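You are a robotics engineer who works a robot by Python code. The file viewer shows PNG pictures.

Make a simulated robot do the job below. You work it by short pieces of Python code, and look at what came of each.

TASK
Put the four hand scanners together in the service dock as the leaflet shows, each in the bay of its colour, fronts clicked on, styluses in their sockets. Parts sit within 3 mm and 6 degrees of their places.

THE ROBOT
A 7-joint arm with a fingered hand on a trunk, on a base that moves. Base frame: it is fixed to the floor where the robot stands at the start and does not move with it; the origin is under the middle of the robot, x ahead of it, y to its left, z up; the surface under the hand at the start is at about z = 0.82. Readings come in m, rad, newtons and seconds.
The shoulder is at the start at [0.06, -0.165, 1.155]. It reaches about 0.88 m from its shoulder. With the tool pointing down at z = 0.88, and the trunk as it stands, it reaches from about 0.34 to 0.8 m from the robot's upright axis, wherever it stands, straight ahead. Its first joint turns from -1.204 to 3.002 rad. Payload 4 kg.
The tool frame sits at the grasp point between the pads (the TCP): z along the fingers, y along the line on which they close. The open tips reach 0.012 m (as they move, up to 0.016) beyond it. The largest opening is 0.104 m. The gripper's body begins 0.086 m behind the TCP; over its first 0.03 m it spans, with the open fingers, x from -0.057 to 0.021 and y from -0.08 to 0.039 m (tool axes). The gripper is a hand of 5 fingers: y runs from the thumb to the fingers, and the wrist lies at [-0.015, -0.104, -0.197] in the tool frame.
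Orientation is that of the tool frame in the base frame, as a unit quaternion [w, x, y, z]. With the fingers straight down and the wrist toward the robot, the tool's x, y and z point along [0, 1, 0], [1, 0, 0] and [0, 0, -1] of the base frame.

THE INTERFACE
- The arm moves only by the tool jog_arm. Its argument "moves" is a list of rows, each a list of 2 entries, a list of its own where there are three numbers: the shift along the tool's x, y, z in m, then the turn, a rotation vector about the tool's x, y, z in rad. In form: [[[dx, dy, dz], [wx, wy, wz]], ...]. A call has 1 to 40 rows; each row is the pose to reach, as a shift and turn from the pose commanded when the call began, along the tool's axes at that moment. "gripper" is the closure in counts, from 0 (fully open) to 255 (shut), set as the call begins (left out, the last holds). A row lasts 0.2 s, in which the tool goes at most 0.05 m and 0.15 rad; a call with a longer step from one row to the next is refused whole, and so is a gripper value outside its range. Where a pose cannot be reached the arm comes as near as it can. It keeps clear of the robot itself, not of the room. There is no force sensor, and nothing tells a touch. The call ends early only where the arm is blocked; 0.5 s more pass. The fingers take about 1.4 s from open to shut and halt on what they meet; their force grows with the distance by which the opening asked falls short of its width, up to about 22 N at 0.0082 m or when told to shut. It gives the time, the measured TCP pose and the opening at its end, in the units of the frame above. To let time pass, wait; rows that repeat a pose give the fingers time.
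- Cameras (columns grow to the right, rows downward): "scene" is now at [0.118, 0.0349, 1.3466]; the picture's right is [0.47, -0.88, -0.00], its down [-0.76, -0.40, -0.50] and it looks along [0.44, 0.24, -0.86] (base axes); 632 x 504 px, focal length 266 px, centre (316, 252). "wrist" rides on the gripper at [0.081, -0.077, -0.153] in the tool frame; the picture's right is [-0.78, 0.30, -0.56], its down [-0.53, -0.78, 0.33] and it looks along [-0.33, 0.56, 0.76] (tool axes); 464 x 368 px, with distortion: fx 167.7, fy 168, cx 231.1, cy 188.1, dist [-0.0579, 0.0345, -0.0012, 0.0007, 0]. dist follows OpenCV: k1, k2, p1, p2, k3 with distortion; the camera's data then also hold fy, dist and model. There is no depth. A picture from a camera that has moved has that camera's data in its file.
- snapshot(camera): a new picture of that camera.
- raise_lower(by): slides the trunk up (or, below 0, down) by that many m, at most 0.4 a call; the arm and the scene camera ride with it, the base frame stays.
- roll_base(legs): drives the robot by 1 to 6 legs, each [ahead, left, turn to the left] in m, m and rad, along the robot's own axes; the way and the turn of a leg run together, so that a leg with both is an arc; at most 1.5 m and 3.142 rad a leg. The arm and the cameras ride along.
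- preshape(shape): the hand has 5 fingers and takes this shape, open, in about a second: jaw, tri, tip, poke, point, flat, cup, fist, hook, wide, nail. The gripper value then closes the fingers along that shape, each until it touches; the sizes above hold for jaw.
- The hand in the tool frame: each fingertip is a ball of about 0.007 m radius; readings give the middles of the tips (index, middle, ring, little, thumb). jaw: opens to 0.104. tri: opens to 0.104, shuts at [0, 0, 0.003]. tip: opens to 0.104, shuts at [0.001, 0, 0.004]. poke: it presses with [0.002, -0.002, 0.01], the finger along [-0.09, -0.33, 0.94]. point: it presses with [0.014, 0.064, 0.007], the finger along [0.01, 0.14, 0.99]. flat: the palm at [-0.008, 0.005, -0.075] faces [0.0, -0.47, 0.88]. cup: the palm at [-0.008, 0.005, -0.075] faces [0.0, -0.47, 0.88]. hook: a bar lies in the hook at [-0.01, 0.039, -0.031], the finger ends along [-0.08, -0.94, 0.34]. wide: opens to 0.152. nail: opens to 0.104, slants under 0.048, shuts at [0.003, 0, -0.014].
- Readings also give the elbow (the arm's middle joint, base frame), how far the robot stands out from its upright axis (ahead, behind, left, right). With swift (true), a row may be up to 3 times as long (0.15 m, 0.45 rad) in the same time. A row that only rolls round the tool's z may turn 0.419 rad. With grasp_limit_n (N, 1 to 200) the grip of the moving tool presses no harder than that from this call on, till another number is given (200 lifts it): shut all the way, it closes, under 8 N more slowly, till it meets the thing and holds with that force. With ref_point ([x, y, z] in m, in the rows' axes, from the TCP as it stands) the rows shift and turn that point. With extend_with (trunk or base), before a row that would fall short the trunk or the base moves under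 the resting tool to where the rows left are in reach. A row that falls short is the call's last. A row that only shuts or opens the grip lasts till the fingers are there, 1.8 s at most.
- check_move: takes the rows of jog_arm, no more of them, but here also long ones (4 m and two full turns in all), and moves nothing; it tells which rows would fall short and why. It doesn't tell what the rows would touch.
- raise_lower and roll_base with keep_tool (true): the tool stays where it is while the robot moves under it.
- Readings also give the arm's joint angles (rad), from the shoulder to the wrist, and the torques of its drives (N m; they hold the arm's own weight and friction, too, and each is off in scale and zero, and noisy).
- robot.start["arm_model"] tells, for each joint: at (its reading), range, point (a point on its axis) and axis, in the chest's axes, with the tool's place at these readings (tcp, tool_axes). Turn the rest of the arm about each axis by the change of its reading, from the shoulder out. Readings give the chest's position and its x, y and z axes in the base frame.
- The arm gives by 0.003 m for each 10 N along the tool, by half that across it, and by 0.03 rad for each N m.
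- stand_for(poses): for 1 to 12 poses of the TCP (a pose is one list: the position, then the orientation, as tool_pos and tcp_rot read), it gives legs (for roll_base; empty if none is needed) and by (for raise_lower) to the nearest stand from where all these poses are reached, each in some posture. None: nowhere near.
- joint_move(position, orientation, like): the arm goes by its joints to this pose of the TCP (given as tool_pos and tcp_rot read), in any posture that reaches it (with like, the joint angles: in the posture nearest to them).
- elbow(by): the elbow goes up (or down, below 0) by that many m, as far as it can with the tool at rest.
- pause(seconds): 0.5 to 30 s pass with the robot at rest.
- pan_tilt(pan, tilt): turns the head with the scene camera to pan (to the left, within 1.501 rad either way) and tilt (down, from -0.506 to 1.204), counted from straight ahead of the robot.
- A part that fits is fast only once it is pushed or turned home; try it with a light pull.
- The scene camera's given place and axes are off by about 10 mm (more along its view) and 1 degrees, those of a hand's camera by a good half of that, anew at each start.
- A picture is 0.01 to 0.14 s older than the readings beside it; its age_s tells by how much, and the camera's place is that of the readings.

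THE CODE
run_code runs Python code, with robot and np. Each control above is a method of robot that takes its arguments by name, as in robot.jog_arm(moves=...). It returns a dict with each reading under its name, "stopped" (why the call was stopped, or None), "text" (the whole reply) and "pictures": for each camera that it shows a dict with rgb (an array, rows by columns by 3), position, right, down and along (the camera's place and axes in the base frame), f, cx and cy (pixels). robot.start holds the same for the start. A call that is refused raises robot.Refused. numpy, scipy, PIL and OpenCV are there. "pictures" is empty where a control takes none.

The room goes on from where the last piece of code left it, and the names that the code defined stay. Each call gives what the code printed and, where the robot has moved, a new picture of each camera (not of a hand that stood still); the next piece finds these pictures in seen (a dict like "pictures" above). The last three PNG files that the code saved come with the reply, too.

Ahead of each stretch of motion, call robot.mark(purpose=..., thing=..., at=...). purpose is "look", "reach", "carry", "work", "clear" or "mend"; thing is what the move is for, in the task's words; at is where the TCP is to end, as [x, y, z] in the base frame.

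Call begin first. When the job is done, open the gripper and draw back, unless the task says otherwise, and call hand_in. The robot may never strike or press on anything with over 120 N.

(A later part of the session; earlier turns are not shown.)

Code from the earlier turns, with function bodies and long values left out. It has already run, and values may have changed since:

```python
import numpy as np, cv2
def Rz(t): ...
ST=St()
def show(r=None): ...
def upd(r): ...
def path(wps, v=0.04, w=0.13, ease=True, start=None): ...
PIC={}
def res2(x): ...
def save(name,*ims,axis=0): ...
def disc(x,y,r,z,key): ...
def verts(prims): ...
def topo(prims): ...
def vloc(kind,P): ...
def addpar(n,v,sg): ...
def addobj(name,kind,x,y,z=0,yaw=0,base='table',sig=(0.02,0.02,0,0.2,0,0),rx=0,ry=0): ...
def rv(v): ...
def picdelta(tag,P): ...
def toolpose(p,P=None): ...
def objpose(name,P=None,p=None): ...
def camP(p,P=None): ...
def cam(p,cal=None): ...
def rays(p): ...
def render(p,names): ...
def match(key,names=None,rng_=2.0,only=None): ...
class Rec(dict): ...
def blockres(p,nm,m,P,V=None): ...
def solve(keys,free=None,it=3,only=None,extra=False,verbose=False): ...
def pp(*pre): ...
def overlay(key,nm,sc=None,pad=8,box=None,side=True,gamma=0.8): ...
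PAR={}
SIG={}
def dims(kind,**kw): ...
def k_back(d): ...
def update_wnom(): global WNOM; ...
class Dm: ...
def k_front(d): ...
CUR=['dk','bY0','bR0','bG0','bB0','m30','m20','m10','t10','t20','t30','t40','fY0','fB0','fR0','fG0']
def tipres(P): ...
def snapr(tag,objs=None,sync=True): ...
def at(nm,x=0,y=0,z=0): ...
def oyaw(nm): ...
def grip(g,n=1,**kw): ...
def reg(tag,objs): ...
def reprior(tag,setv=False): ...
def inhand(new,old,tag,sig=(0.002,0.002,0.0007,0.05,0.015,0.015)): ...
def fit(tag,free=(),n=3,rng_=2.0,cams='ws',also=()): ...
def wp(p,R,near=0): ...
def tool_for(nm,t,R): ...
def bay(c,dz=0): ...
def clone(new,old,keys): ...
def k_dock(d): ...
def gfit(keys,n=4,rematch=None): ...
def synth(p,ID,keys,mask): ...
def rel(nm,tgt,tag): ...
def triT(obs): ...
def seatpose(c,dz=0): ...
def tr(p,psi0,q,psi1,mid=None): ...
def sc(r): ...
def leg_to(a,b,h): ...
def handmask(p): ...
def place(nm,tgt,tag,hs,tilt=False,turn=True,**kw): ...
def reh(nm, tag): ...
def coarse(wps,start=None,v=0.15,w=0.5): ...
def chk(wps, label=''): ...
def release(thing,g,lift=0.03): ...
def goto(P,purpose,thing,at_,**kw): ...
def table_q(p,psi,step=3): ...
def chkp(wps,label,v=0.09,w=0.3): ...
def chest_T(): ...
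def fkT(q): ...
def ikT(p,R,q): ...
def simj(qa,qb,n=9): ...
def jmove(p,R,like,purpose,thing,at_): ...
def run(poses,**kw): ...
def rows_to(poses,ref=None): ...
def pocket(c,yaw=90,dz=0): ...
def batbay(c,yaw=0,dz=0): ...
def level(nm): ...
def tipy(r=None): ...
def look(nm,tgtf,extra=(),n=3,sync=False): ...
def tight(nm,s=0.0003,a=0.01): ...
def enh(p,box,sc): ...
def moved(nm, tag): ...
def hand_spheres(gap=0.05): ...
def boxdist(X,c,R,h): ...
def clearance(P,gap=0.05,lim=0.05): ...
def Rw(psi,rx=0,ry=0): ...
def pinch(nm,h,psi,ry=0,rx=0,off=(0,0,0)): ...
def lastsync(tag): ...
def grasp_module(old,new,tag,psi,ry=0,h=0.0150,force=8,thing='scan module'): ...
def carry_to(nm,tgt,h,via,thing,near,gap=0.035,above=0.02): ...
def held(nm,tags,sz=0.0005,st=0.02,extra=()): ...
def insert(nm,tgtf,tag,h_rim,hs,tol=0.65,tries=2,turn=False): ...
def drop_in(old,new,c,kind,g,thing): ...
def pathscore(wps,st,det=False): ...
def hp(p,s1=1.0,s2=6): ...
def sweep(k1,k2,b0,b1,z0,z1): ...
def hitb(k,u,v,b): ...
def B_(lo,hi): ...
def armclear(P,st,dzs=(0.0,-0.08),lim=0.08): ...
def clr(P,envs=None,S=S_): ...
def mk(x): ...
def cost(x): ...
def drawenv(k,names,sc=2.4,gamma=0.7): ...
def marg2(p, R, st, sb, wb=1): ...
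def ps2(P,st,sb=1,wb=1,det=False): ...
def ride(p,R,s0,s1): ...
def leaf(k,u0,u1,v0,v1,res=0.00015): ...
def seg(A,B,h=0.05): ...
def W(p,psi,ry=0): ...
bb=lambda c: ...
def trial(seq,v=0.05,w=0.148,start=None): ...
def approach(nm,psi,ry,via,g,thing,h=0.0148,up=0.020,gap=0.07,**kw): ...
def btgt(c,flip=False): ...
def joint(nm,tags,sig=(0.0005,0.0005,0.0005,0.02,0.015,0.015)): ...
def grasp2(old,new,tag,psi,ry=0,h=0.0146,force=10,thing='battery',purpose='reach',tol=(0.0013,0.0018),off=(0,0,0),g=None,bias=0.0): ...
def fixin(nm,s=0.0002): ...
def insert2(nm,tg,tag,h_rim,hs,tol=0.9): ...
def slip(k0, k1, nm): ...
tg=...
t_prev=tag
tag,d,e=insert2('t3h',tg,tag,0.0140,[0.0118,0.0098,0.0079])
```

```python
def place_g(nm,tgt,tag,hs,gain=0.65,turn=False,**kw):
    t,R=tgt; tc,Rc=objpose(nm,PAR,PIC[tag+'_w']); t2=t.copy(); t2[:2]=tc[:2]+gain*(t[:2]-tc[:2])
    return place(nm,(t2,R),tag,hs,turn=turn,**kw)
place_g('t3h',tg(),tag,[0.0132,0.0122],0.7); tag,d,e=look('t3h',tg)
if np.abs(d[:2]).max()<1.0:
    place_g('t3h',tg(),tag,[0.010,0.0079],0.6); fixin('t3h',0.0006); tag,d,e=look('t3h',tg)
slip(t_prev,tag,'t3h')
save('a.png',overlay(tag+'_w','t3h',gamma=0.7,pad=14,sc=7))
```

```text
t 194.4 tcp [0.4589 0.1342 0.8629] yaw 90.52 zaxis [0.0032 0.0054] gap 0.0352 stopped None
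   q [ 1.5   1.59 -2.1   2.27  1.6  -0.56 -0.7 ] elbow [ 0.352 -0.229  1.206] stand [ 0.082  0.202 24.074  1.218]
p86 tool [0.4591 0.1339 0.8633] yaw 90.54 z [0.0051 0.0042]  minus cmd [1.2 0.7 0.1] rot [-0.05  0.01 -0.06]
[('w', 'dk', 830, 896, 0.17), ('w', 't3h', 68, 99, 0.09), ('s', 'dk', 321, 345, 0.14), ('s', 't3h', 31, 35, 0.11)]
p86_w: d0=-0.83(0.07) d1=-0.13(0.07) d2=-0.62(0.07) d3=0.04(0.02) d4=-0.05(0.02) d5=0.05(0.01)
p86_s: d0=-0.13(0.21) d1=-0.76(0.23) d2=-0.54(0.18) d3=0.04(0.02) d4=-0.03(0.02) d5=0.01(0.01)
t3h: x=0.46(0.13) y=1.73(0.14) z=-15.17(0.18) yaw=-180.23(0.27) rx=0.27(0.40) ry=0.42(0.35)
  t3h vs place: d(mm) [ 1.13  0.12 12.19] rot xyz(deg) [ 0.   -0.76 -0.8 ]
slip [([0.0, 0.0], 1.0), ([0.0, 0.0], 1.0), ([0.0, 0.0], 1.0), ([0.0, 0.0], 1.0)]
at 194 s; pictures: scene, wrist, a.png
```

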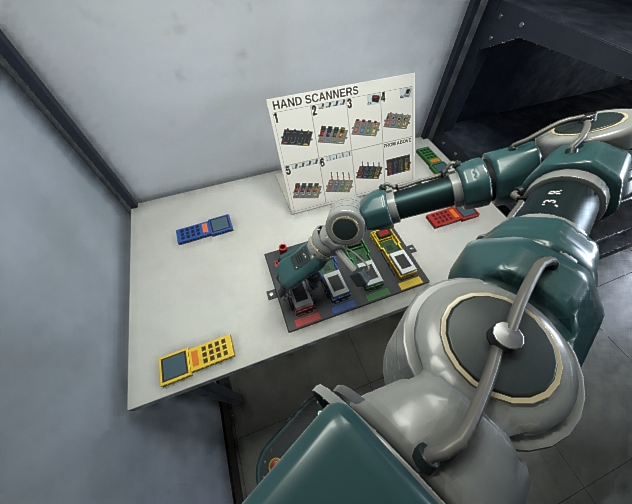

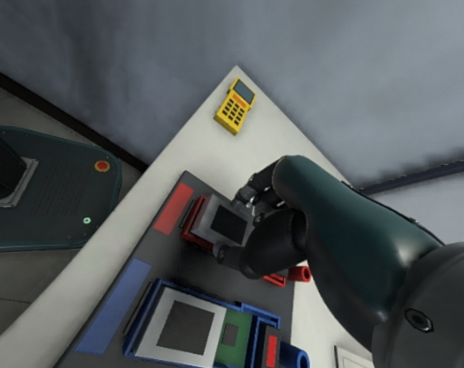

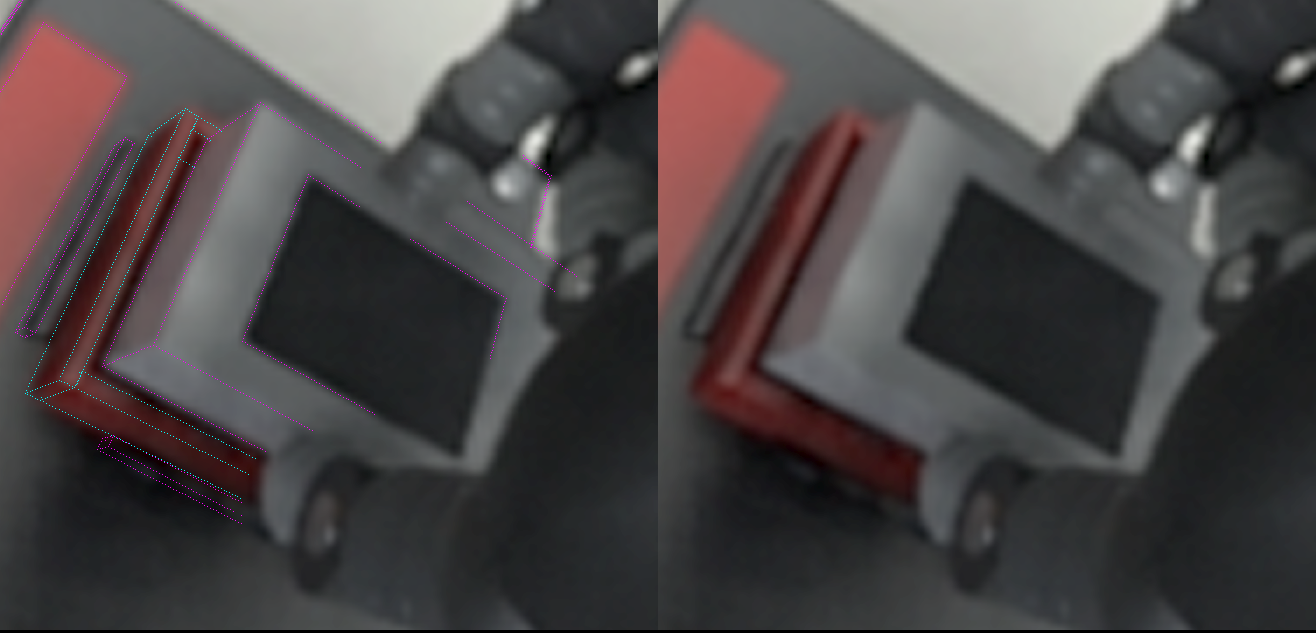

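```python
place_g('t3h',tg(),tag,[0.0108,0.0093,0.0079],1.0); fixin('t3h',0.0004); tag,d,e=look('t3h',tg)
slip(t_prev,tag,'t3h')
save('a.png',overlay(tag+'_w','t3h',gamma=0.7,pad=14,sc=7))
```

```text
t 195.5 tcp [0.4569 0.1338 0.8593] yaw 90.52 zaxis [0.0032 0.0054] gap 0.0352 stopped None
   q [ 1.49  1.58 -2.11  2.26  1.59 -0.54 -0.69] elbow [ 0.35  -0.227  1.206] stand [ 0.083  0.202 24.074  1.218]
p87 tool [0.4572 0.1338 0.8582] yaw 90.56 z [0.0027 0.0063]  minus cmd [-0.2  0.5 -0.7] rot [ 0.08  0.19 -0.03]
[('w', 'dk', 759, 845, 0.16), ('w', 't3h', 66, 107, 0.14), ('s', 'dk', 316, 342, 0.15), ('s', 't3h', 27, 33, 0.12)]
p87_w: d0=0.37(0.06) d1=0.18(0.07) d2=0.92(0.08) d3=-0.08(0.02) d4=-0.12(0.02) d5=0.05(0.01)
p87_s: d0=-0.01(0.21) d1=-0.60(0.23) d2=-0.68(0.18) d3=0.04(0.02) d4=-0.03(0.02) d5=0.00(0.01)
t3h: x=0.17(0.19) y=1.90(0.22) z=-15.29(0.31) yaw=-180.13(0.33) rx=0.01(0.45) ry=0.69(0.39)
  t3h vs place: d(mm) [0.76 0.54 6.88] rot xyz(deg) [ 0.27 -0.97 -0.67]
slip [([0.1, 0.2], 0.99), ([0.0, -0.1], 1.0), ([0.0, 0.0], 1.0), ([0.0, 0.0], 1.0)]
at 195 s; pictures: scene, wrist, a.png
```

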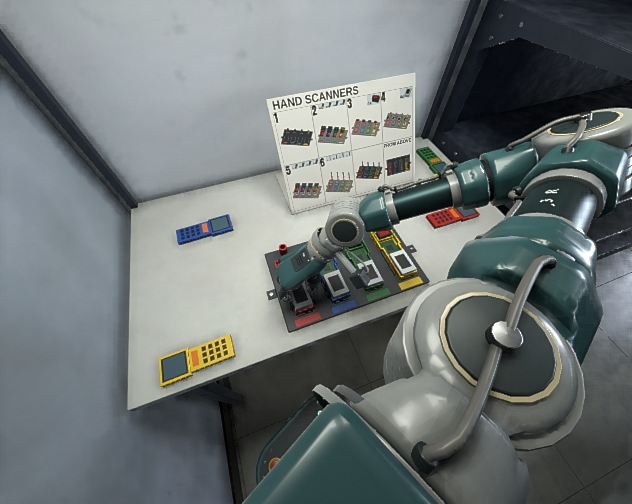

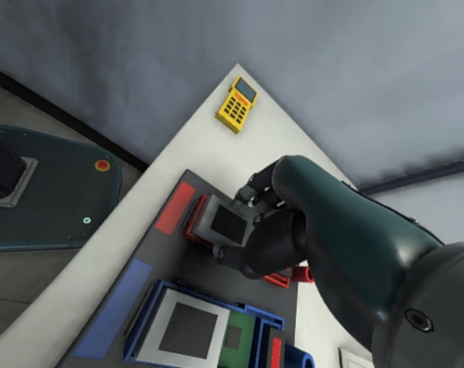

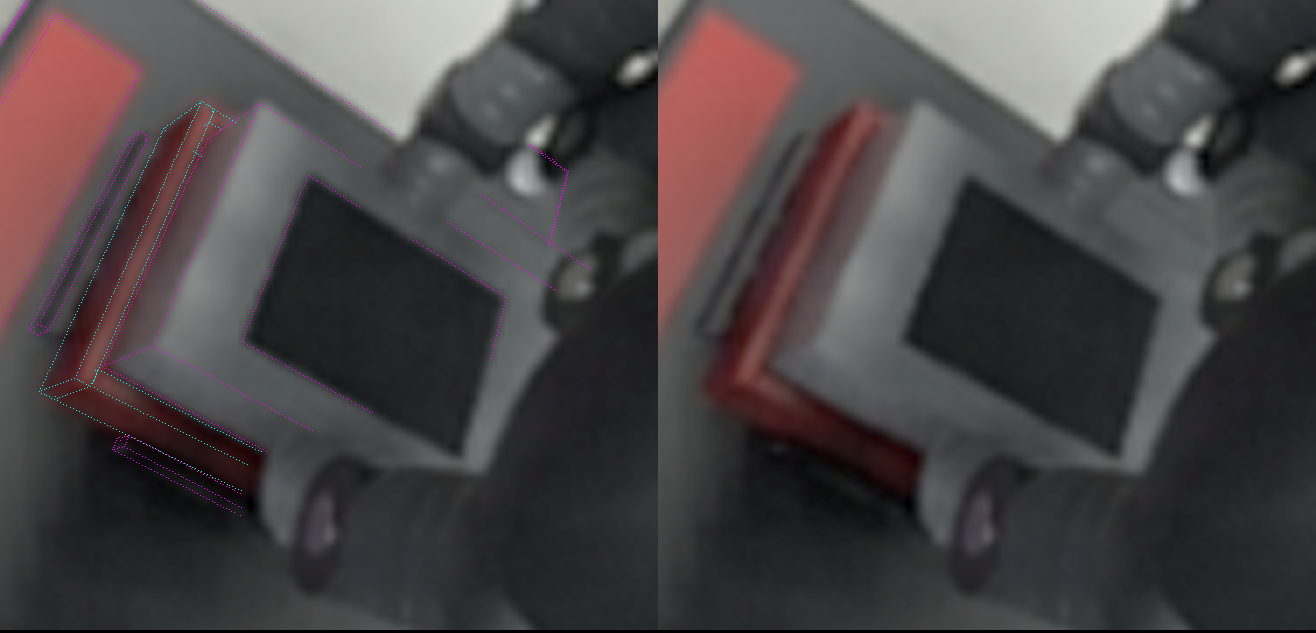

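```python
tag=drop_in('t3h','tR','R','bat',141,'battery (red scanner)')
save('a.png',overlay(tag+'_w','tR',gamma=0.7,pad=14,sc=7))
ks=['p76_w','p77_w','p78_w','p79_w','p80_s','p84_w','p85_w',tag+'_w',tag+'_s','p69_w','p73_s','p65_s']
for m_ in ('tY','tB','tG','tR'): SIG[m_+'.z']=0.004
for i in range(2):
    for k in ks: match(k,rng_=1.5)
    s_=solve(ks,free=ks+['tY','tB','tG','tR'],it=2)
pp('tY','tB','tG','tR')
for nm in ('fY0','fB0','fR0','fG0'): print(nm,at(nm,-0.003,0,0).round(4),round(oyaw(nm),1))
lastsync(tag); now=wp(*ST.cmd,near=90)
def Wf(nm,psi): p=at(nm,-0.003,0,0.0115); return (*p,psi,0,0)
def Wb(c,psi): p=at('b'+c,-0.003,0,0.026); return (*p,psi,0,0)
trial([now,Wf('fY0',181),Wb('Y',90)]); trial([now,Wf('fY0',1),Wb('Y',-90)])
```

```text
t 197.0 tcp [0.4566 0.1337 0.8596] yaw 90.52 zaxis [0.0032 0.0054] gap 0.0462 stopped None
   q [ 1.49  1.58 -2.1   2.26  1.59 -0.54 -0.69] elbow [ 0.35  -0.227  1.206] stand [ 0.082  0.202 24.074  1.218]
   tips [[-0.0002, 0.0302, 0.0044], [-0.009, -0.0032, -0.0477], [-0.0251, -0.0068, -0.0585], [-0.0356, -0.0092, -0.0629], [-0.0005, -0.0318, 0.003]]
p88 tool [0.457  0.1337 0.8585] yaw 90.54 z [0.0031 0.0065]  minus cmd [-0.3  0.4 -0.3] rot [ 0.09  0.17 -0.05]
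[('w', 'dk', 764, 846, 0.17), ('w', 'bR', 130, 166, 0.3), ('w', 'tR', 80, 100, 0.07), ('s', 'dk', 312, 335, 0.14), ('s', 'bR', 51, 63, 0.2), ('s', 'tR', 27, 28, 0.09)]
p88_w: d0=-0.16(0.07) d1=0.22(0.07) d2=1.03(0.08) d3=-0.09(0.02) d4=-0.12(0.02) d5=0.05(0.01)
p88_s: d0=-0.08(0.21) d1=-0.66(0.23) d2=-0.61(0.19) d3=0.04(0.02) d4=-0.03(0.02) d5=0.01(0.01)
bR: x=0.53(0.08) y=134.14(0.15) yaw=1.90(0.13)
tR: x=-39.80(0.24) y=1.43(0.29) z=1.50(0.48) yaw=-0.61(0.42)
tY: x=-41.79(0.08) y=-0.14(0.03) z=2.16(0.08) yaw=0.50(0.05)
tB: x=-39.12(0.04) y=-0.49(0.02) z=1.44(0.05) yaw=0.46(0.06)
tG: x=-40.39(0.21) y=-0.23(0.13) z=1.27(0.21) yaw=0.78(0.34)
tR: x=-39.83(0.23) y=1.40(0.22) z=1.58(0.48) yaw=-0.58(0.39)
fY0 [0.4081 0.3752 0.8229] 91.0
fB0 [0.7538 0.32   0.8229] -88.5
fR0 [ 0.5541 -0.3704  0.8229] -90.3
fG0 [ 0.784  -0.4639  0.8229] 179.6
26 every row is in reach
26 would fall short: row 5, 6, 7, 8, 9, 10, 11, 12, 13, 14, 15, 16, 17, 18, 19, 20, 21, 22, 23, 24, 25, 26 (row 5: joint 4 at its end (1 is at the shoulder); short by 0.025 m and 0.14 rad; another posture of the arm reaches the last pose; with extend_with the robot looks for a place from which the rows are in reach)
at 197 s; pictures: scene, wrist, a.png
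```

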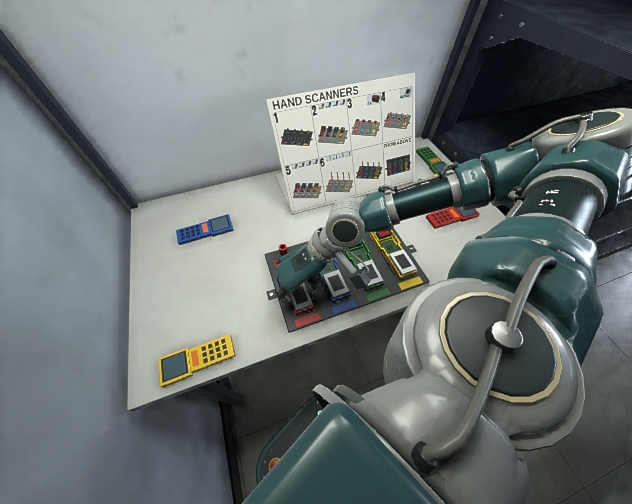

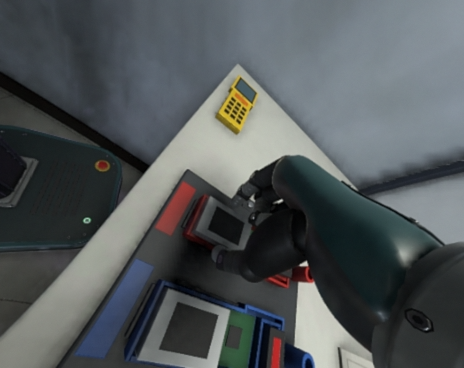

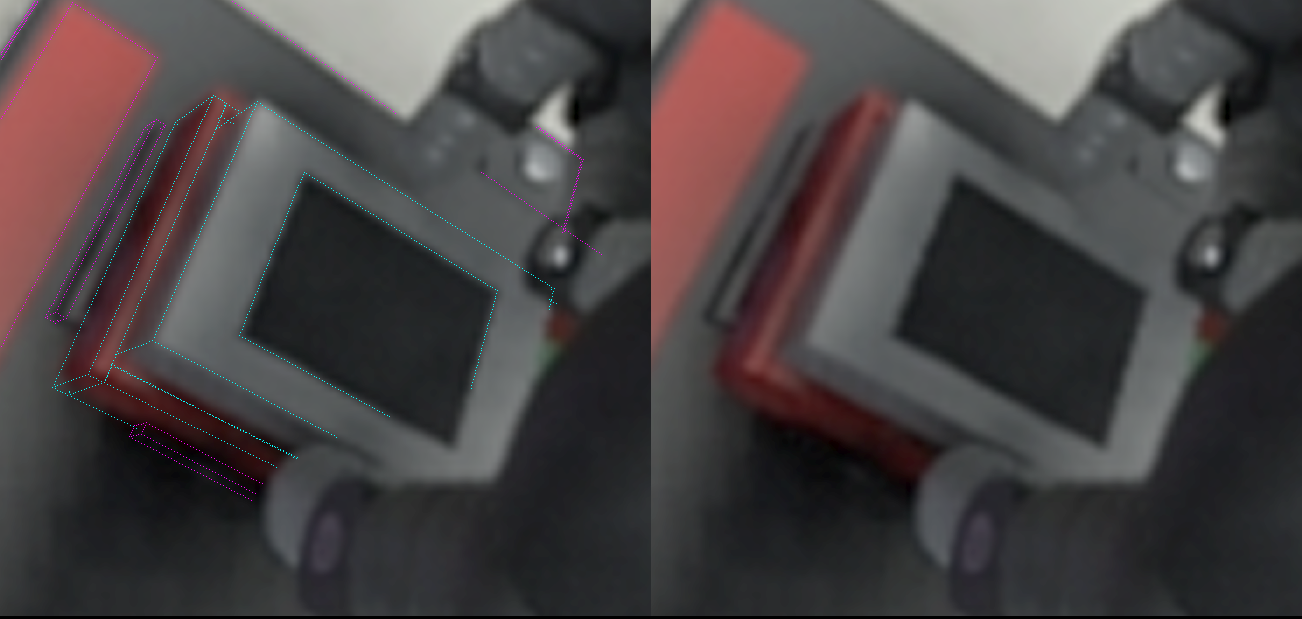

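```python
SIG['tY.rx']=SIG['tY.ry']=0.05; SIG['tY.x']=0.002
ks=['p64_w','p76_w','p77_w','p78_w','p79_w','p80_s','p84_s',tag+'_s','p69_s','p72_s']
for i in range(3):
    for k in ks: match(k,rng_=1.5)
    s_=solve(ks,free=ks+['tY','bY'],it=2)
pp('tY','bY'); print([x for x in s_ if x[1] in('tY','bY')])
save('a.png',overlay('p79_w','tY',gamma=0.8,box=(105,270,260,368),sc=4.4))
save('b.png',overlay('p76_w','tY',gamma=0.8,box=(100,270,255,368),sc=4.4))
```

```text
tY: x=-41.17(0.11) y=-0.42(0.04) z=1.69(0.09) yaw=0.57(0.06) rx=-0.15(0.09) ry=-0.05(0.06)
bY: x=0.14(0.03) y=-135.08(0.03) yaw=0.41(0.02)
[('p64_w', 'bY', 276, 315, 0.22), ('p64_w', 'tY', 110, 116, 0.21), ('p76_w', 'bY', 528, 611, 0.25), ('p76_w', 'tY', 234, 236, 0.12), ('p77_w', 'bY', 541, 619, 0.26), ('p77_w', 'tY', 234, 234, 0.13), ('p78_w', 'bY', 478, 547, 0.24), ('p78_w', 'tY', 199, 199, 0.11), ('p79_w', 'bY', 485, 552, 0.25), ('p79_w', 'tY', 203, 204, 0.11), ('p80_s', 'bY', 14, 19, 0.09), ('p84_s', 'bY', 71, 82, 0.09), ('p84_s', 'tY', 34, 34, 0.12), ('p88_s', 'bY', 54, 59, 0.08), ('p88_s', 'tY', 34, 34, 0.13)]
at 197 s; pictures: a.png, b.png
```

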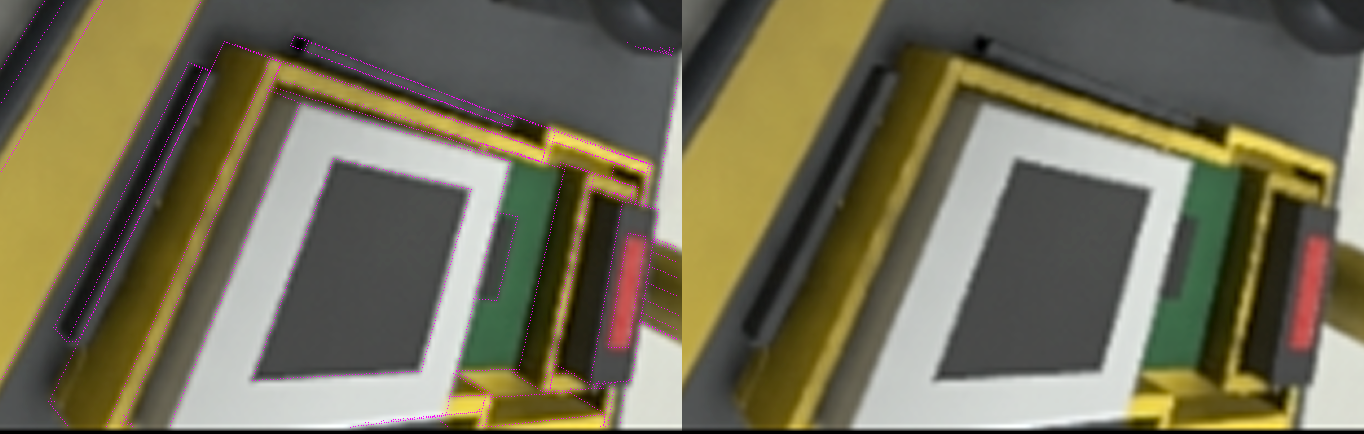

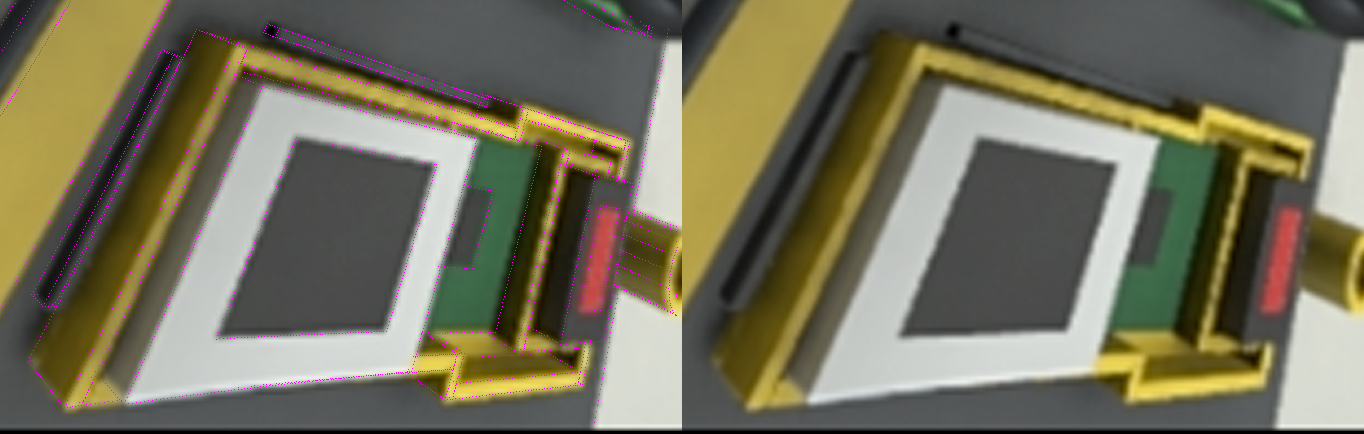

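```python
lastsync(tag); p0=ST.cmd[0]
FX=-0.0035
G=at('fY0',FX,0,0.0112)
P=path([(p0[0],p0[1]+0.001,0.885,92,0,0),(0.44,0.25,0.915,135,0,0),(G[0],G[1],G[2]+0.045,181,0,0),(G[0],G[1],G[2]+0.028,181,0,0)],v=0.045,w=0.145); clearance(P,0.05); print(len(P))
goto(P,'reach','yellow front',G)
r=upd(robot.preshape(shape='tri')); show(); print(r['fingertips'])
tag=look('fY0',None)
save('a.png',overlay(tag+'_w','fY0',gamma=0.9))
```

```text
clearance {}
14
t 200.2 tcp [0.4069 0.3763 0.862 ] yaw -179.19 zaxis [-0.0061 -0.0016] gap 0.0462 stopped None
   q [ 1.44  0.43 -1.88  1.7   2.09 -1.21 -1.67] elbow [0.54  0.094 1.171] stand [ 0.083  0.205 24.066  1.217]
t 201.1 tcp [0.4066 0.3768 0.8623] yaw -179.19 zaxis [-0.0044 -0.0005] gap 0.096 stopped None
   q [ 1.45  0.43 -1.88  1.7   2.09 -1.21 -1.66] elbow [0.542 0.092 1.175] stand [ 0.083  0.206 24.074  1.217]
[[0.008, 0.0592, 0.0027], [-0.0095, 0.0509, 0.0055], [-0.0255, -0.006, -0.0559], [-0.0359, -0.0085, -0.0616], [0.0001, -0.0588, 0.0016]]
p89 tool [0.4067 0.3758 0.8626] yaw -179.20 z [-0.0051 -0.0023]  minus cmd [-1.4  1.1  0.5] rot [-0.13  0.29 -0.19]
[('w', 'dk', 67, 86, 0.21), ('w', 'fY0', 401, 456, 0.19), ('s', 'dk', 335, 359, 0.18), ('s', 'fY0', 168, 185, 0.08)]
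p89_w: d0=-0.46(0.18) d1=-0.41(0.18) d2=-0.36(0.16) d3=0.00(0.04) d4=0.01(0.04) d5=0.01(0.04)
p89_s: d0=0.26(0.27) d1=-0.57(0.24) d2=-0.09(0.30) d3=0.04(0.02) d4=0.01(0.03) d5=-0.01(0.01)
fY0: x=408.07(0.14) y=378.67(0.13) yaw=91.05(0.09)
at 201 s; pictures: scene, wrist, a.png
```

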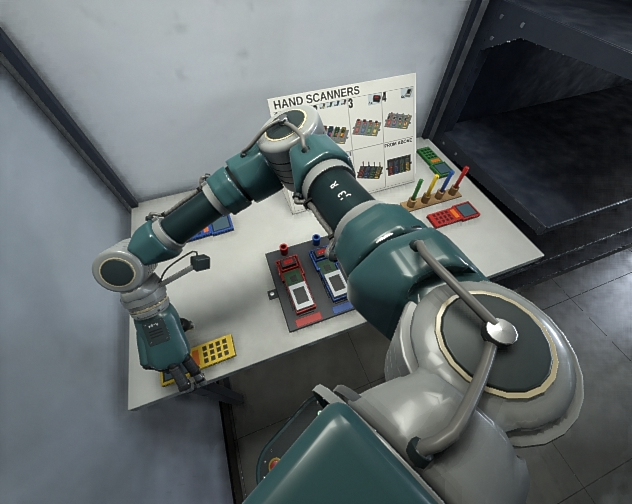

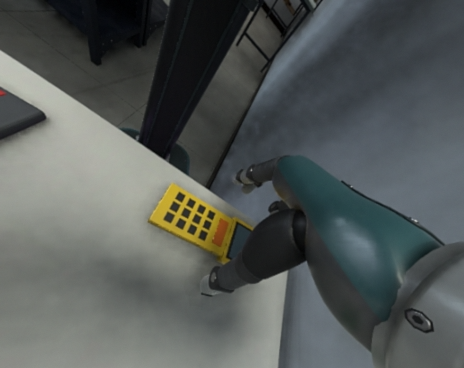

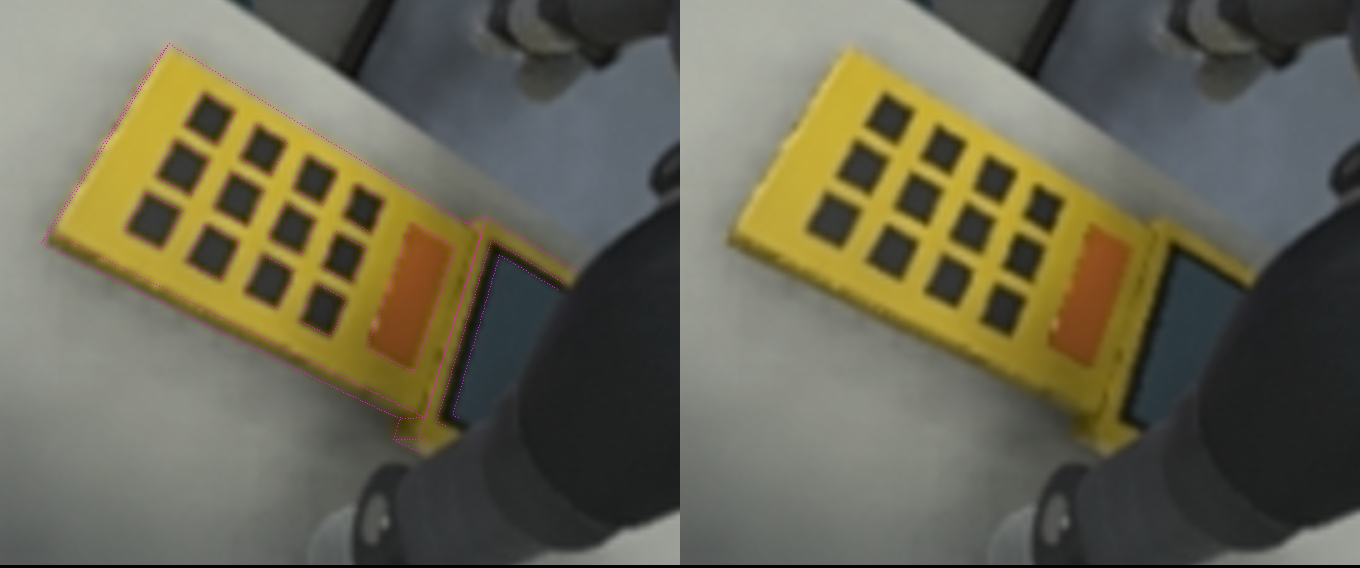

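```python
for k in sorted([k for k in PIC if k.endswith('_w') and k[0]=='p'],key=lambda s:int(s[1:-2]))[:26]:
    r=PIC[k]['r']; f=np.array(r['fingertips'])*1000
    print(k,r['shape'],r['finger_gap'],'z',round(toolpose(PIC[k])[0][2],4),f[0].round(1),f[1].round(1),f[4].round(1))
```

```text
p1_w tri 0.0783 z 0.9607 [ 7.6 47.7  5. ] [-8.7 47.6  4.4] [  0.3 -47.    2.9]
p2_w tri 0.0783 z 0.886 [ 7.6 47.7  5. ] [-8.7 47.6  4.4] [  0.3 -47.    2.9]
p3_w tri 0.0783 z 0.8366 [ 7.6 47.7  5. ] [-8.7 47.6  4.4] [  0.3 -47.    2.9]
p4_w tri 0.0552 z 0.8369 [ 7.7 32.5  4. ] [-8.6 33.8  4. ] [  0.  -36.4   3.3]
p5_w tri 0.0507 z 0.8535 [ 8.9 32.   4.3] [-9.  31.9  4.7] [  1.1 -35.3   3.1]
p6_w tri 0.0507 z 0.8463 [ 8.7 32.3  4. ] [-9.  31.9  4.7] [  1.1 -35.3   3.1]
p7_w tri 0.0726 z 0.8921 [ 8.3 43.1  3.9] [-9.2 43.   4.2] [  0.1 -44.6   2.5]
p8_w tri 0.0685 z 0.8366 [ 8.8 41.2  4.6] [-9.2 41.4  3.9] [ -0.5 -42.2   3. ]
p9_w tri 0.0509 z 0.9047 [ 8.5 32.1  4.4] [-9.3 31.7  3.3] [  1.1 -35.1   3.2]
p10_w tri 0.0502 z 0.9064 [ 9.8 32.4  4.2] [-9.3 31.7  3.3] [ -0.4 -36.5   3.3]
p11_w tri 0.0502 z 0.8537 [ 9.8 32.4  4.2] [-9.3 31.7  3.3] [ -0.4 -36.5   3.3]
p12_w tri 0.0502 z 0.8468 [ 7.7 31.7  4.2] [-9.3 31.7  3.3] [ -0.4 -36.5   3.3]
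p13_w tri 0.0709 z 0.8584 [ 9.  42.1  3.8] [-9.8 41.5  4.1] [  0.  -43.2   3.7]
p14_w tri 0.0516 z 0.8368 [ 7.7 32.6  4.3] [-8.9 32.4  4. ] [ -0.1 -34.6   3.4]
p15_w tri 0.0503 z 0.8536 [ 8.6 32.1  4.3] [-8.9 32.4  4. ] [  0.7 -36.    3. ]
p16_w tri 0.0504 z 0.8481 [ 8.6 32.1  4.3] [-8.9 32.4  4. ] [  0.7 -36.    3. ]
p17_w tri 0.0721 z 0.8751 [ 9.2 42.3  3.7] [-8.7 42.4  5.2] [  0.2 -43.7   3. ]
p18_w tri 0.0721 z 0.8355 [ 9.2 42.3  3.7] [-8.7 42.4  5.2] [  0.2 -43.7   3. ]
p19_w tri 0.0571 z 0.8354 [ 8.7 31.1  4.8] [-9.3 34.3  2.6] [ -0.2 -39.3   3.1]
p20_w tri 0.0502 z 0.8538 [ 9.4 31.   3.9] [-9.4 32.8  3.9] [  0.5 -36.    3. ]
p21_w tri 0.0507 z 0.8505 [ 9.4 31.   3.9] [-9.  31.1  2.4] [  0.7 -36.9   3.5]
p22_w tri 0.0507 z 0.8566 [ 9.4 31.   3.9] [-9.  31.1  2.4] [ -0.2 -36.    2.9]
p23_w tri 0.0504 z 0.8533 [ 9.4 31.   3.9] [-9.  31.1  2.4] [ -0.4 -37.    3.2]
p24_w tri 0.0506 z 0.8459 [ 9.4 31.   3.9] [-9.  31.1  2.4] [ -0.4 -37.    3.2]
p25_w tip 0.0556 z 0.8621 [ 0.7 32.7  3.6] [ -8.9  -3.7 -47.3] [ -0.2 -35.7   2.5]
p26_w tip 0.0318 z 0.8397 [-0.1 23.5  3.3] [ -9.4  -3.9 -51.5] [ -1.1 -23.5   2.6]
at 201 s; pictures: none, as the robot has not moved
```

```python
FX=-0.002
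tag=grasp2('fY0','fYh',tag,181.05,0,h=0.0078,force=16,thing='yellow front',g=92,tol=(0.0009,0.003),off=(FX,0,0))
save('a.png',overlay(tag+'_w',[o for o in CUR if o[:2]=='fY'][0],gamma=0.9))
```

```text
t 202.6 tcp [0.4095 0.3802 0.8346] yaw -178.62 zaxis [0.0023 0.0039] gap 0.066 stopped None
   q [ 1.39  0.41 -1.89  1.64  2.05 -1.2  -1.7 ] elbow [0.535 0.1   1.157] stand [ 0.083  0.206 24.074  1.217]
p90 tool [0.4096 0.3799 0.8339] yaw -178.65 z [0.0016 0.0041]  minus cmd [1.5 3.2 0.1] rot [ 0.24 -0.09  0.3 ]
[('w', 'dk', 33, 45, 0.75), ('w', 'fY0', 391, 437, 0.22), ('s', 'dk', 328, 353, 0.18), ('s', 'fY0', 155, 169, 0.09)]
p90_w: d0=-0.66(0.15) d1=-1.10(0.17) d2=-0.54(0.16) d3=0.02(0.04) d4=0.00(0.04) d5=0.03(0.03)
p90_s: d0=0.32(0.27) d1=-0.59(0.24) d2=-0.06(0.30) d3=0.04(0.02) d4=0.02(0.03) d5=-0.01(0.01)
fY0: x=408.20(0.14) y=378.59(0.13) yaw=91.03(0.10)
   off the grasp point [ 0.7  2.  -1.1]
t 204.3 tcp [0.4097 0.3801 0.8346] yaw -178.62 zaxis [0.0023 0.0039] gap 0.0422 stopped None
   q [ 1.39  0.41 -1.89  1.64  2.05 -1.2  -1.7 ] elbow [0.535 0.1   1.151] stand [ 0.083  0.206 24.074  1.217]
   tips [[0.0083, 0.0282, 0.004], [-0.0086, 0.0279, 0.0032], [-0.0247, -0.0072, -0.0604], [-0.036, -0.007, -0.0658], [-0.0004, -0.0307, 0.0034]]
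p91 tool [0.4097 0.3798 0.8339] yaw -178.69 z [0.0021 0.0043]  minus cmd [1.6 3.1 0.1] rot [ 0.25 -0.12  0.26]
[('w', 'dk', 27, 44, 0.2), ('w', 'fY0', 362, 388, 0.25), ('s', 'dk', 323, 347, 0.18), ('s', 'fY0', 144, 157, 0.08)]
p91_w: d0=-0.84(0.15) d1=-0.93(0.17) d2=-0.71(0.16) d3=0.02(0.04) d4=0.00(0.04) d5=0.04(0.03)
p91_s: d0=0.37(0.27) d1=-0.60(0.24) d2=-0.20(0.30) d3=0.04(0.02) d4=0.02(0.03) d5=-0.02(0.01)
fY0: x=410.28(0.15) y=378.80(0.13) yaw=90.58(0.11)
fYh: x=-0.16(0.00) y=1.38(0.00) z=-9.70(0.00) yaw=179.24(0.00) rx=-0.12(0.00) ry=-0.27(0.00)
tipy 0.0013250000000000015
at 204 s; pictures: scene, wrist, a.png
```

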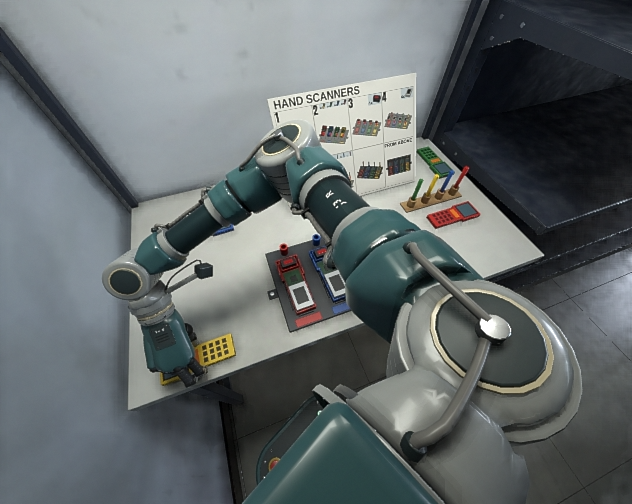

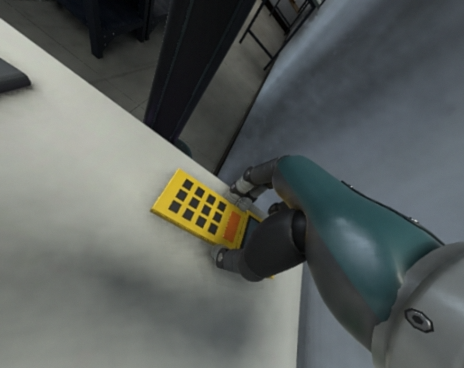

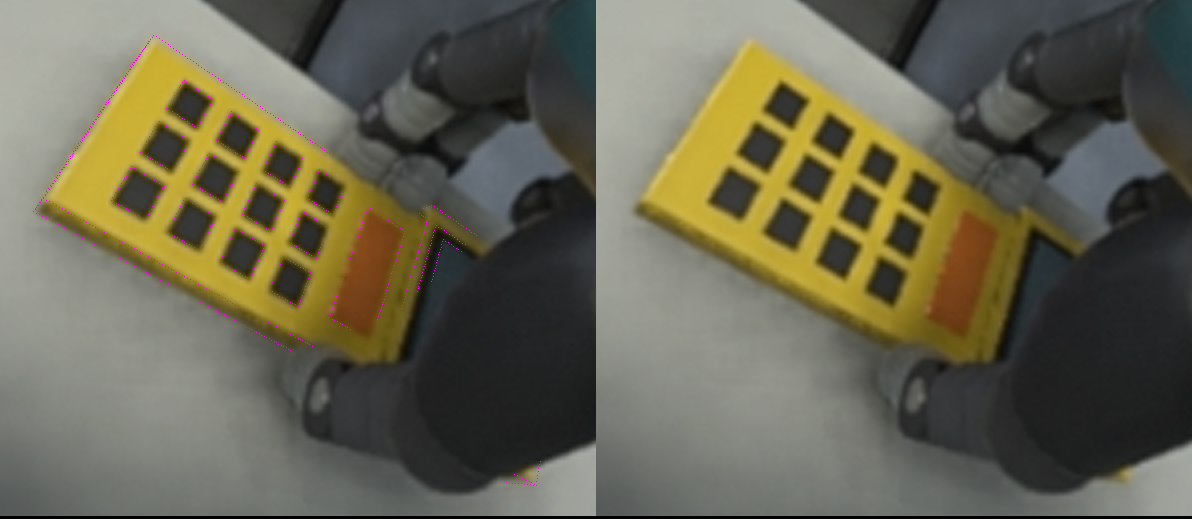

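```python
def ftgt(c,dx=0.0,dy=0.0,dyaw=0.0):
    t,R=objpose('b'+c,PAR,None) if False else (at('b'+c,dx,dy,PAR['back.H']),Rz(np.radians(oyaw('b'+c)+dyaw)))
    return t,R
tg=lambda:ftgt('Y',-0.0006,-0.0002); print(tg())
t_prev=tag; p0=ST.cmd[0]
carry_to('fYh',tg(),0.019,[(p0[0]+0.002,p0[1]-0.003,0.864,180,0,0),(0.455,0.20,0.905,142,0,0),(0.49,-0.05,0.905,100,0,0)],'yellow front',near=90,gap=0.045,above=0.014)
fixin('fYh',0.0008); SIG['fYh.ry']=SIG['fYh.rx']=0.05; SIG['fYh.yaw']=0.03
tag,d,e=look('fYh',tg)
save('a.png',overlay(tag+'_w','fYh',gamma=0.7,pad=14,sc=4.6),overlay(tag+'_s','fYh',gamma=0.7,pad=8,sc=8))
```

```text
(array([ 0.4939, -0.1378,  0.8468]), array([[ 1.    ,  0.0001,  0.    ],
       [-0.0001,  1.    ,  0.    ],
       [ 0.    ,  0.    ,  1.    ]]))
[ 0.4937 -0.1364  0.8755 90.7574  0.1218 -0.2701]
clearance {}
15 rows
t 208.5 tcp [ 0.4925 -0.1373  0.8786] yaw 90.63 zaxis [ 0.0035 -0.0028] gap 0.042 stopped None
   q [ 1.59  2.01 -2.    1.72  2.2  -1.16 -1.72] elbow [ 0.215 -0.257  1.206] stand [ 0.081  0.202 24.074  1.217]
p92 tool [ 0.4921 -0.1375  0.8779] yaw 90.59 z [ 0.0033 -0.0056]  minus cmd [-1.6 -1.1  2.4] rot [-0.2   0.08 -0.17]
[('w', 'dk', 965, 1085, 0.24), ('w', 'fYh', 356, 382, 0.26), ('s', 'dk', 740, 768, 0.12), ('s', 'fYh', 59, 63, 0.1)]
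p92_w: d0=0.45(0.10) d1=0.75(0.07) d2=-0.16(0.11) d3=0.03(0.02) d4=-0.11(0.02) d5=-0.03(0.01)
p92_s: d0=0.05(0.22) d1=-0.77(0.22) d2=-0.57(0.24) d3=0.04(0.02) d4=-0.02(0.02) d5=0.01(0.01)
fYh: x=-1.17(0.10) y=1.68(0.14) z=-10.53(0.21) yaw=179.20(0.11) rx=0.18(0.34) ry=0.21(0.21)
  fYh vs place: d(mm) [-0.52 -0.78 19.72] rot xyz(deg) [-0.47 -0.51 -0.25]
at 208 s; pictures: scene, wrist, a.png
```

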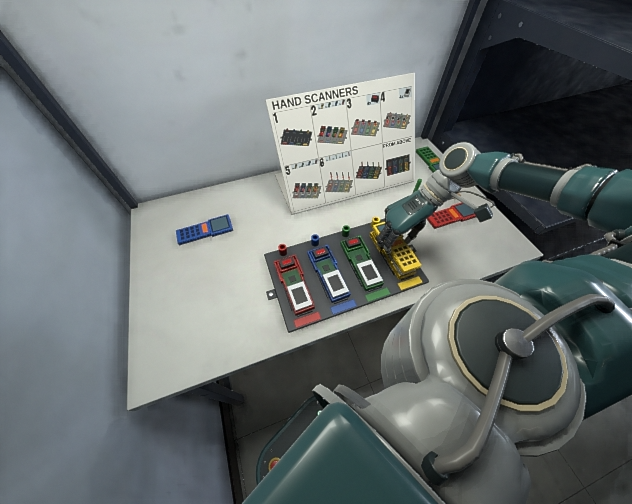

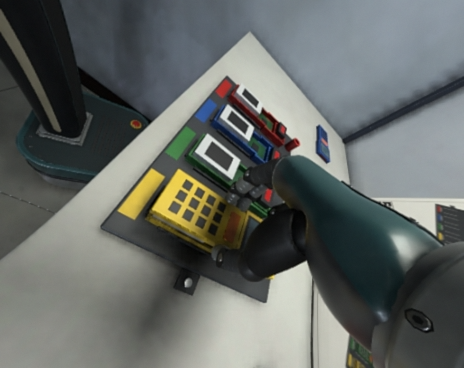

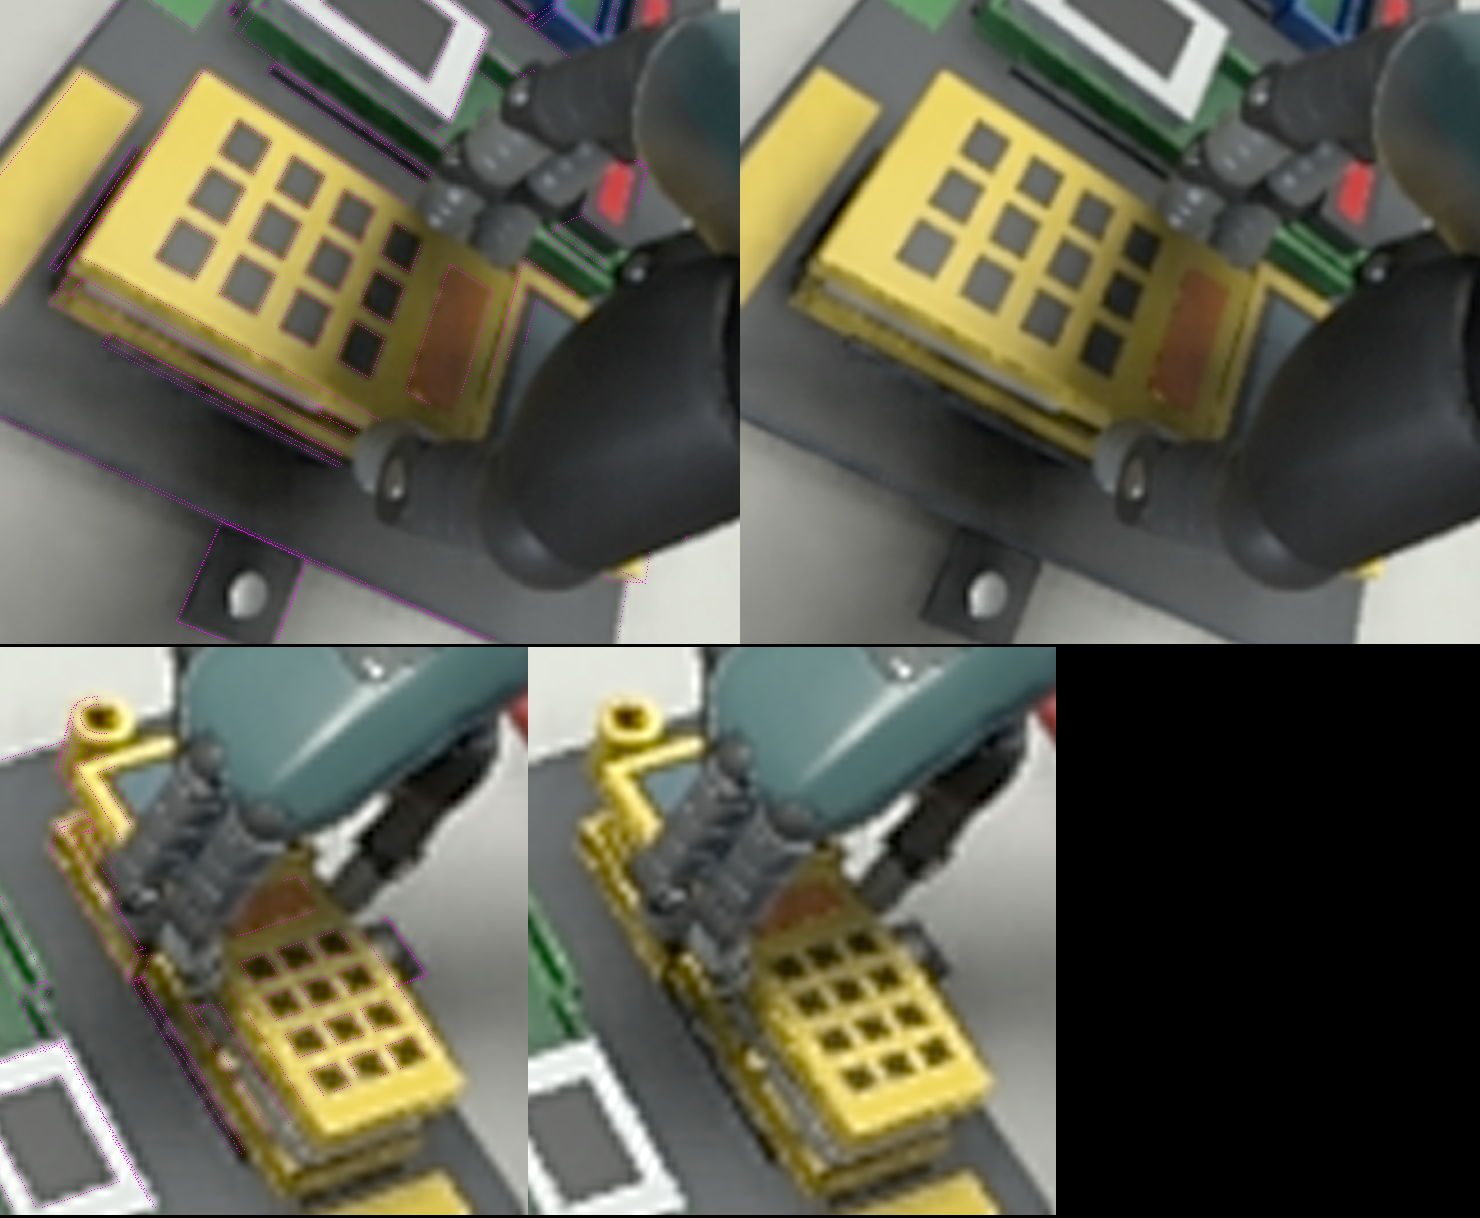

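```python
fixin('fYh',0.0005)
place_g('fYh',tg(),tag,[0.0155,0.0118],0.8); tag,d,e=look('fYh',tg)
if abs(d[0])<1.0 and abs(d[1])<0.9:
    place_g('fYh',tg(),tag,[0.009,0.006,0.0035],0.6); tag,d,e=look('fYh',tg)
save('a.png',overlay(tag+'_w','fYh',gamma=0.7,pad=14,sc=4.6),overlay(tag+'_s','fYh',gamma=0.7,pad=8,sc=8))
```

```text
t 209.3 tcp [ 0.4927 -0.1355  0.8717] yaw 90.63 zaxis [ 0.0035 -0.0028] gap 0.042 stopped None
   q [ 1.59  2.   -2.02  1.72  2.2  -1.14 -1.73] elbow [ 0.215 -0.261  1.206] stand [ 0.081  0.202 24.074  1.217]
p93 tool [ 0.4924 -0.1363  0.8716] yaw 90.74 z [ 0.0049 -0.0073]  minus cmd [-0.2 -0.1  2.5] rot [-0.13  0.02  0.19]
[('w', 'dk', 973, 1091, 0.24), ('w', 'fYh', 353, 383, 0.25), ('s', 'dk', 731, 762, 0.13), ('s', 'fYh', 55, 62, 0.12)]
p93_w: d0=0.01(0.10) d1=1.50(0.06) d2=-0.42(0.10) d3=0.10(0.02) d4=-0.09(0.02) d5=-0.11(0.01)
p93_s: d0=0.05(0.22) d1=-0.84(0.22) d2=-0.59(0.24) d3=0.05(0.02) d4=-0.02(0.02) d5=0.01(0.01)
fYh: x=-1.26(0.10) y=1.48(0.14) z=-10.60(0.19) yaw=179.24(0.11) rx=0.03(0.29) ry=0.26(0.20)
  fYh vs place: d(mm) [-0.48  0.62 13.69] rot xyz(deg) [-0.35 -0.63 -0.12]
t 210.4 tcp [ 0.4936 -0.1358  0.8606] yaw 90.63 zaxis [ 0.0035 -0.0028] gap 0.0416 stopped None
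   q [ 1.59  1.98 -2.06  1.7   2.21 -1.12 -1.76] elbow [ 0.223 -0.259  1.205] stand [ 0.081  0.202 24.066  1.217]
p94 tool [ 0.4934 -0.1363  0.8606] yaw 90.60 z [ 0.0028 -0.0044]  minus cmd [ 1.  -0.3 -0.3] rot [ 0.07  0.21 -0.03]
[('w', 'dk', 945, 1119, 0.26), ('w', 'fYh', 338, 380, 0.24), ('s', 'dk', 726, 754, 0.13), ('s', 'fYh', 52, 58, 0.1)]
p94_w: d0=-0.02(0.09) d1=1.15(0.06) d2=-0.48(0.09) d3=0.01(0.02) d4=-0.11(0.02) d5=-0.06(0.01)
p94_s: d0=0.13(0.22) d1=-0.81(0.22) d2=-0.64(0.25) d3=0.04(0.02) d4=-0.03(0.02) d5=0.01(0.01)
fYh: x=-1.19(0.10) y=1.71(0.15) z=-10.37(0.21) yaw=179.32(0.12) rx=0.12(0.31) ry=0.30(0.22)
  fYh vs place: d(mm) [0.42 0.41 3.  ] rot xyz(deg) [-0.36 -0.57 -0.13]
at 210 s; pictures: scene, wrist, a.png
```

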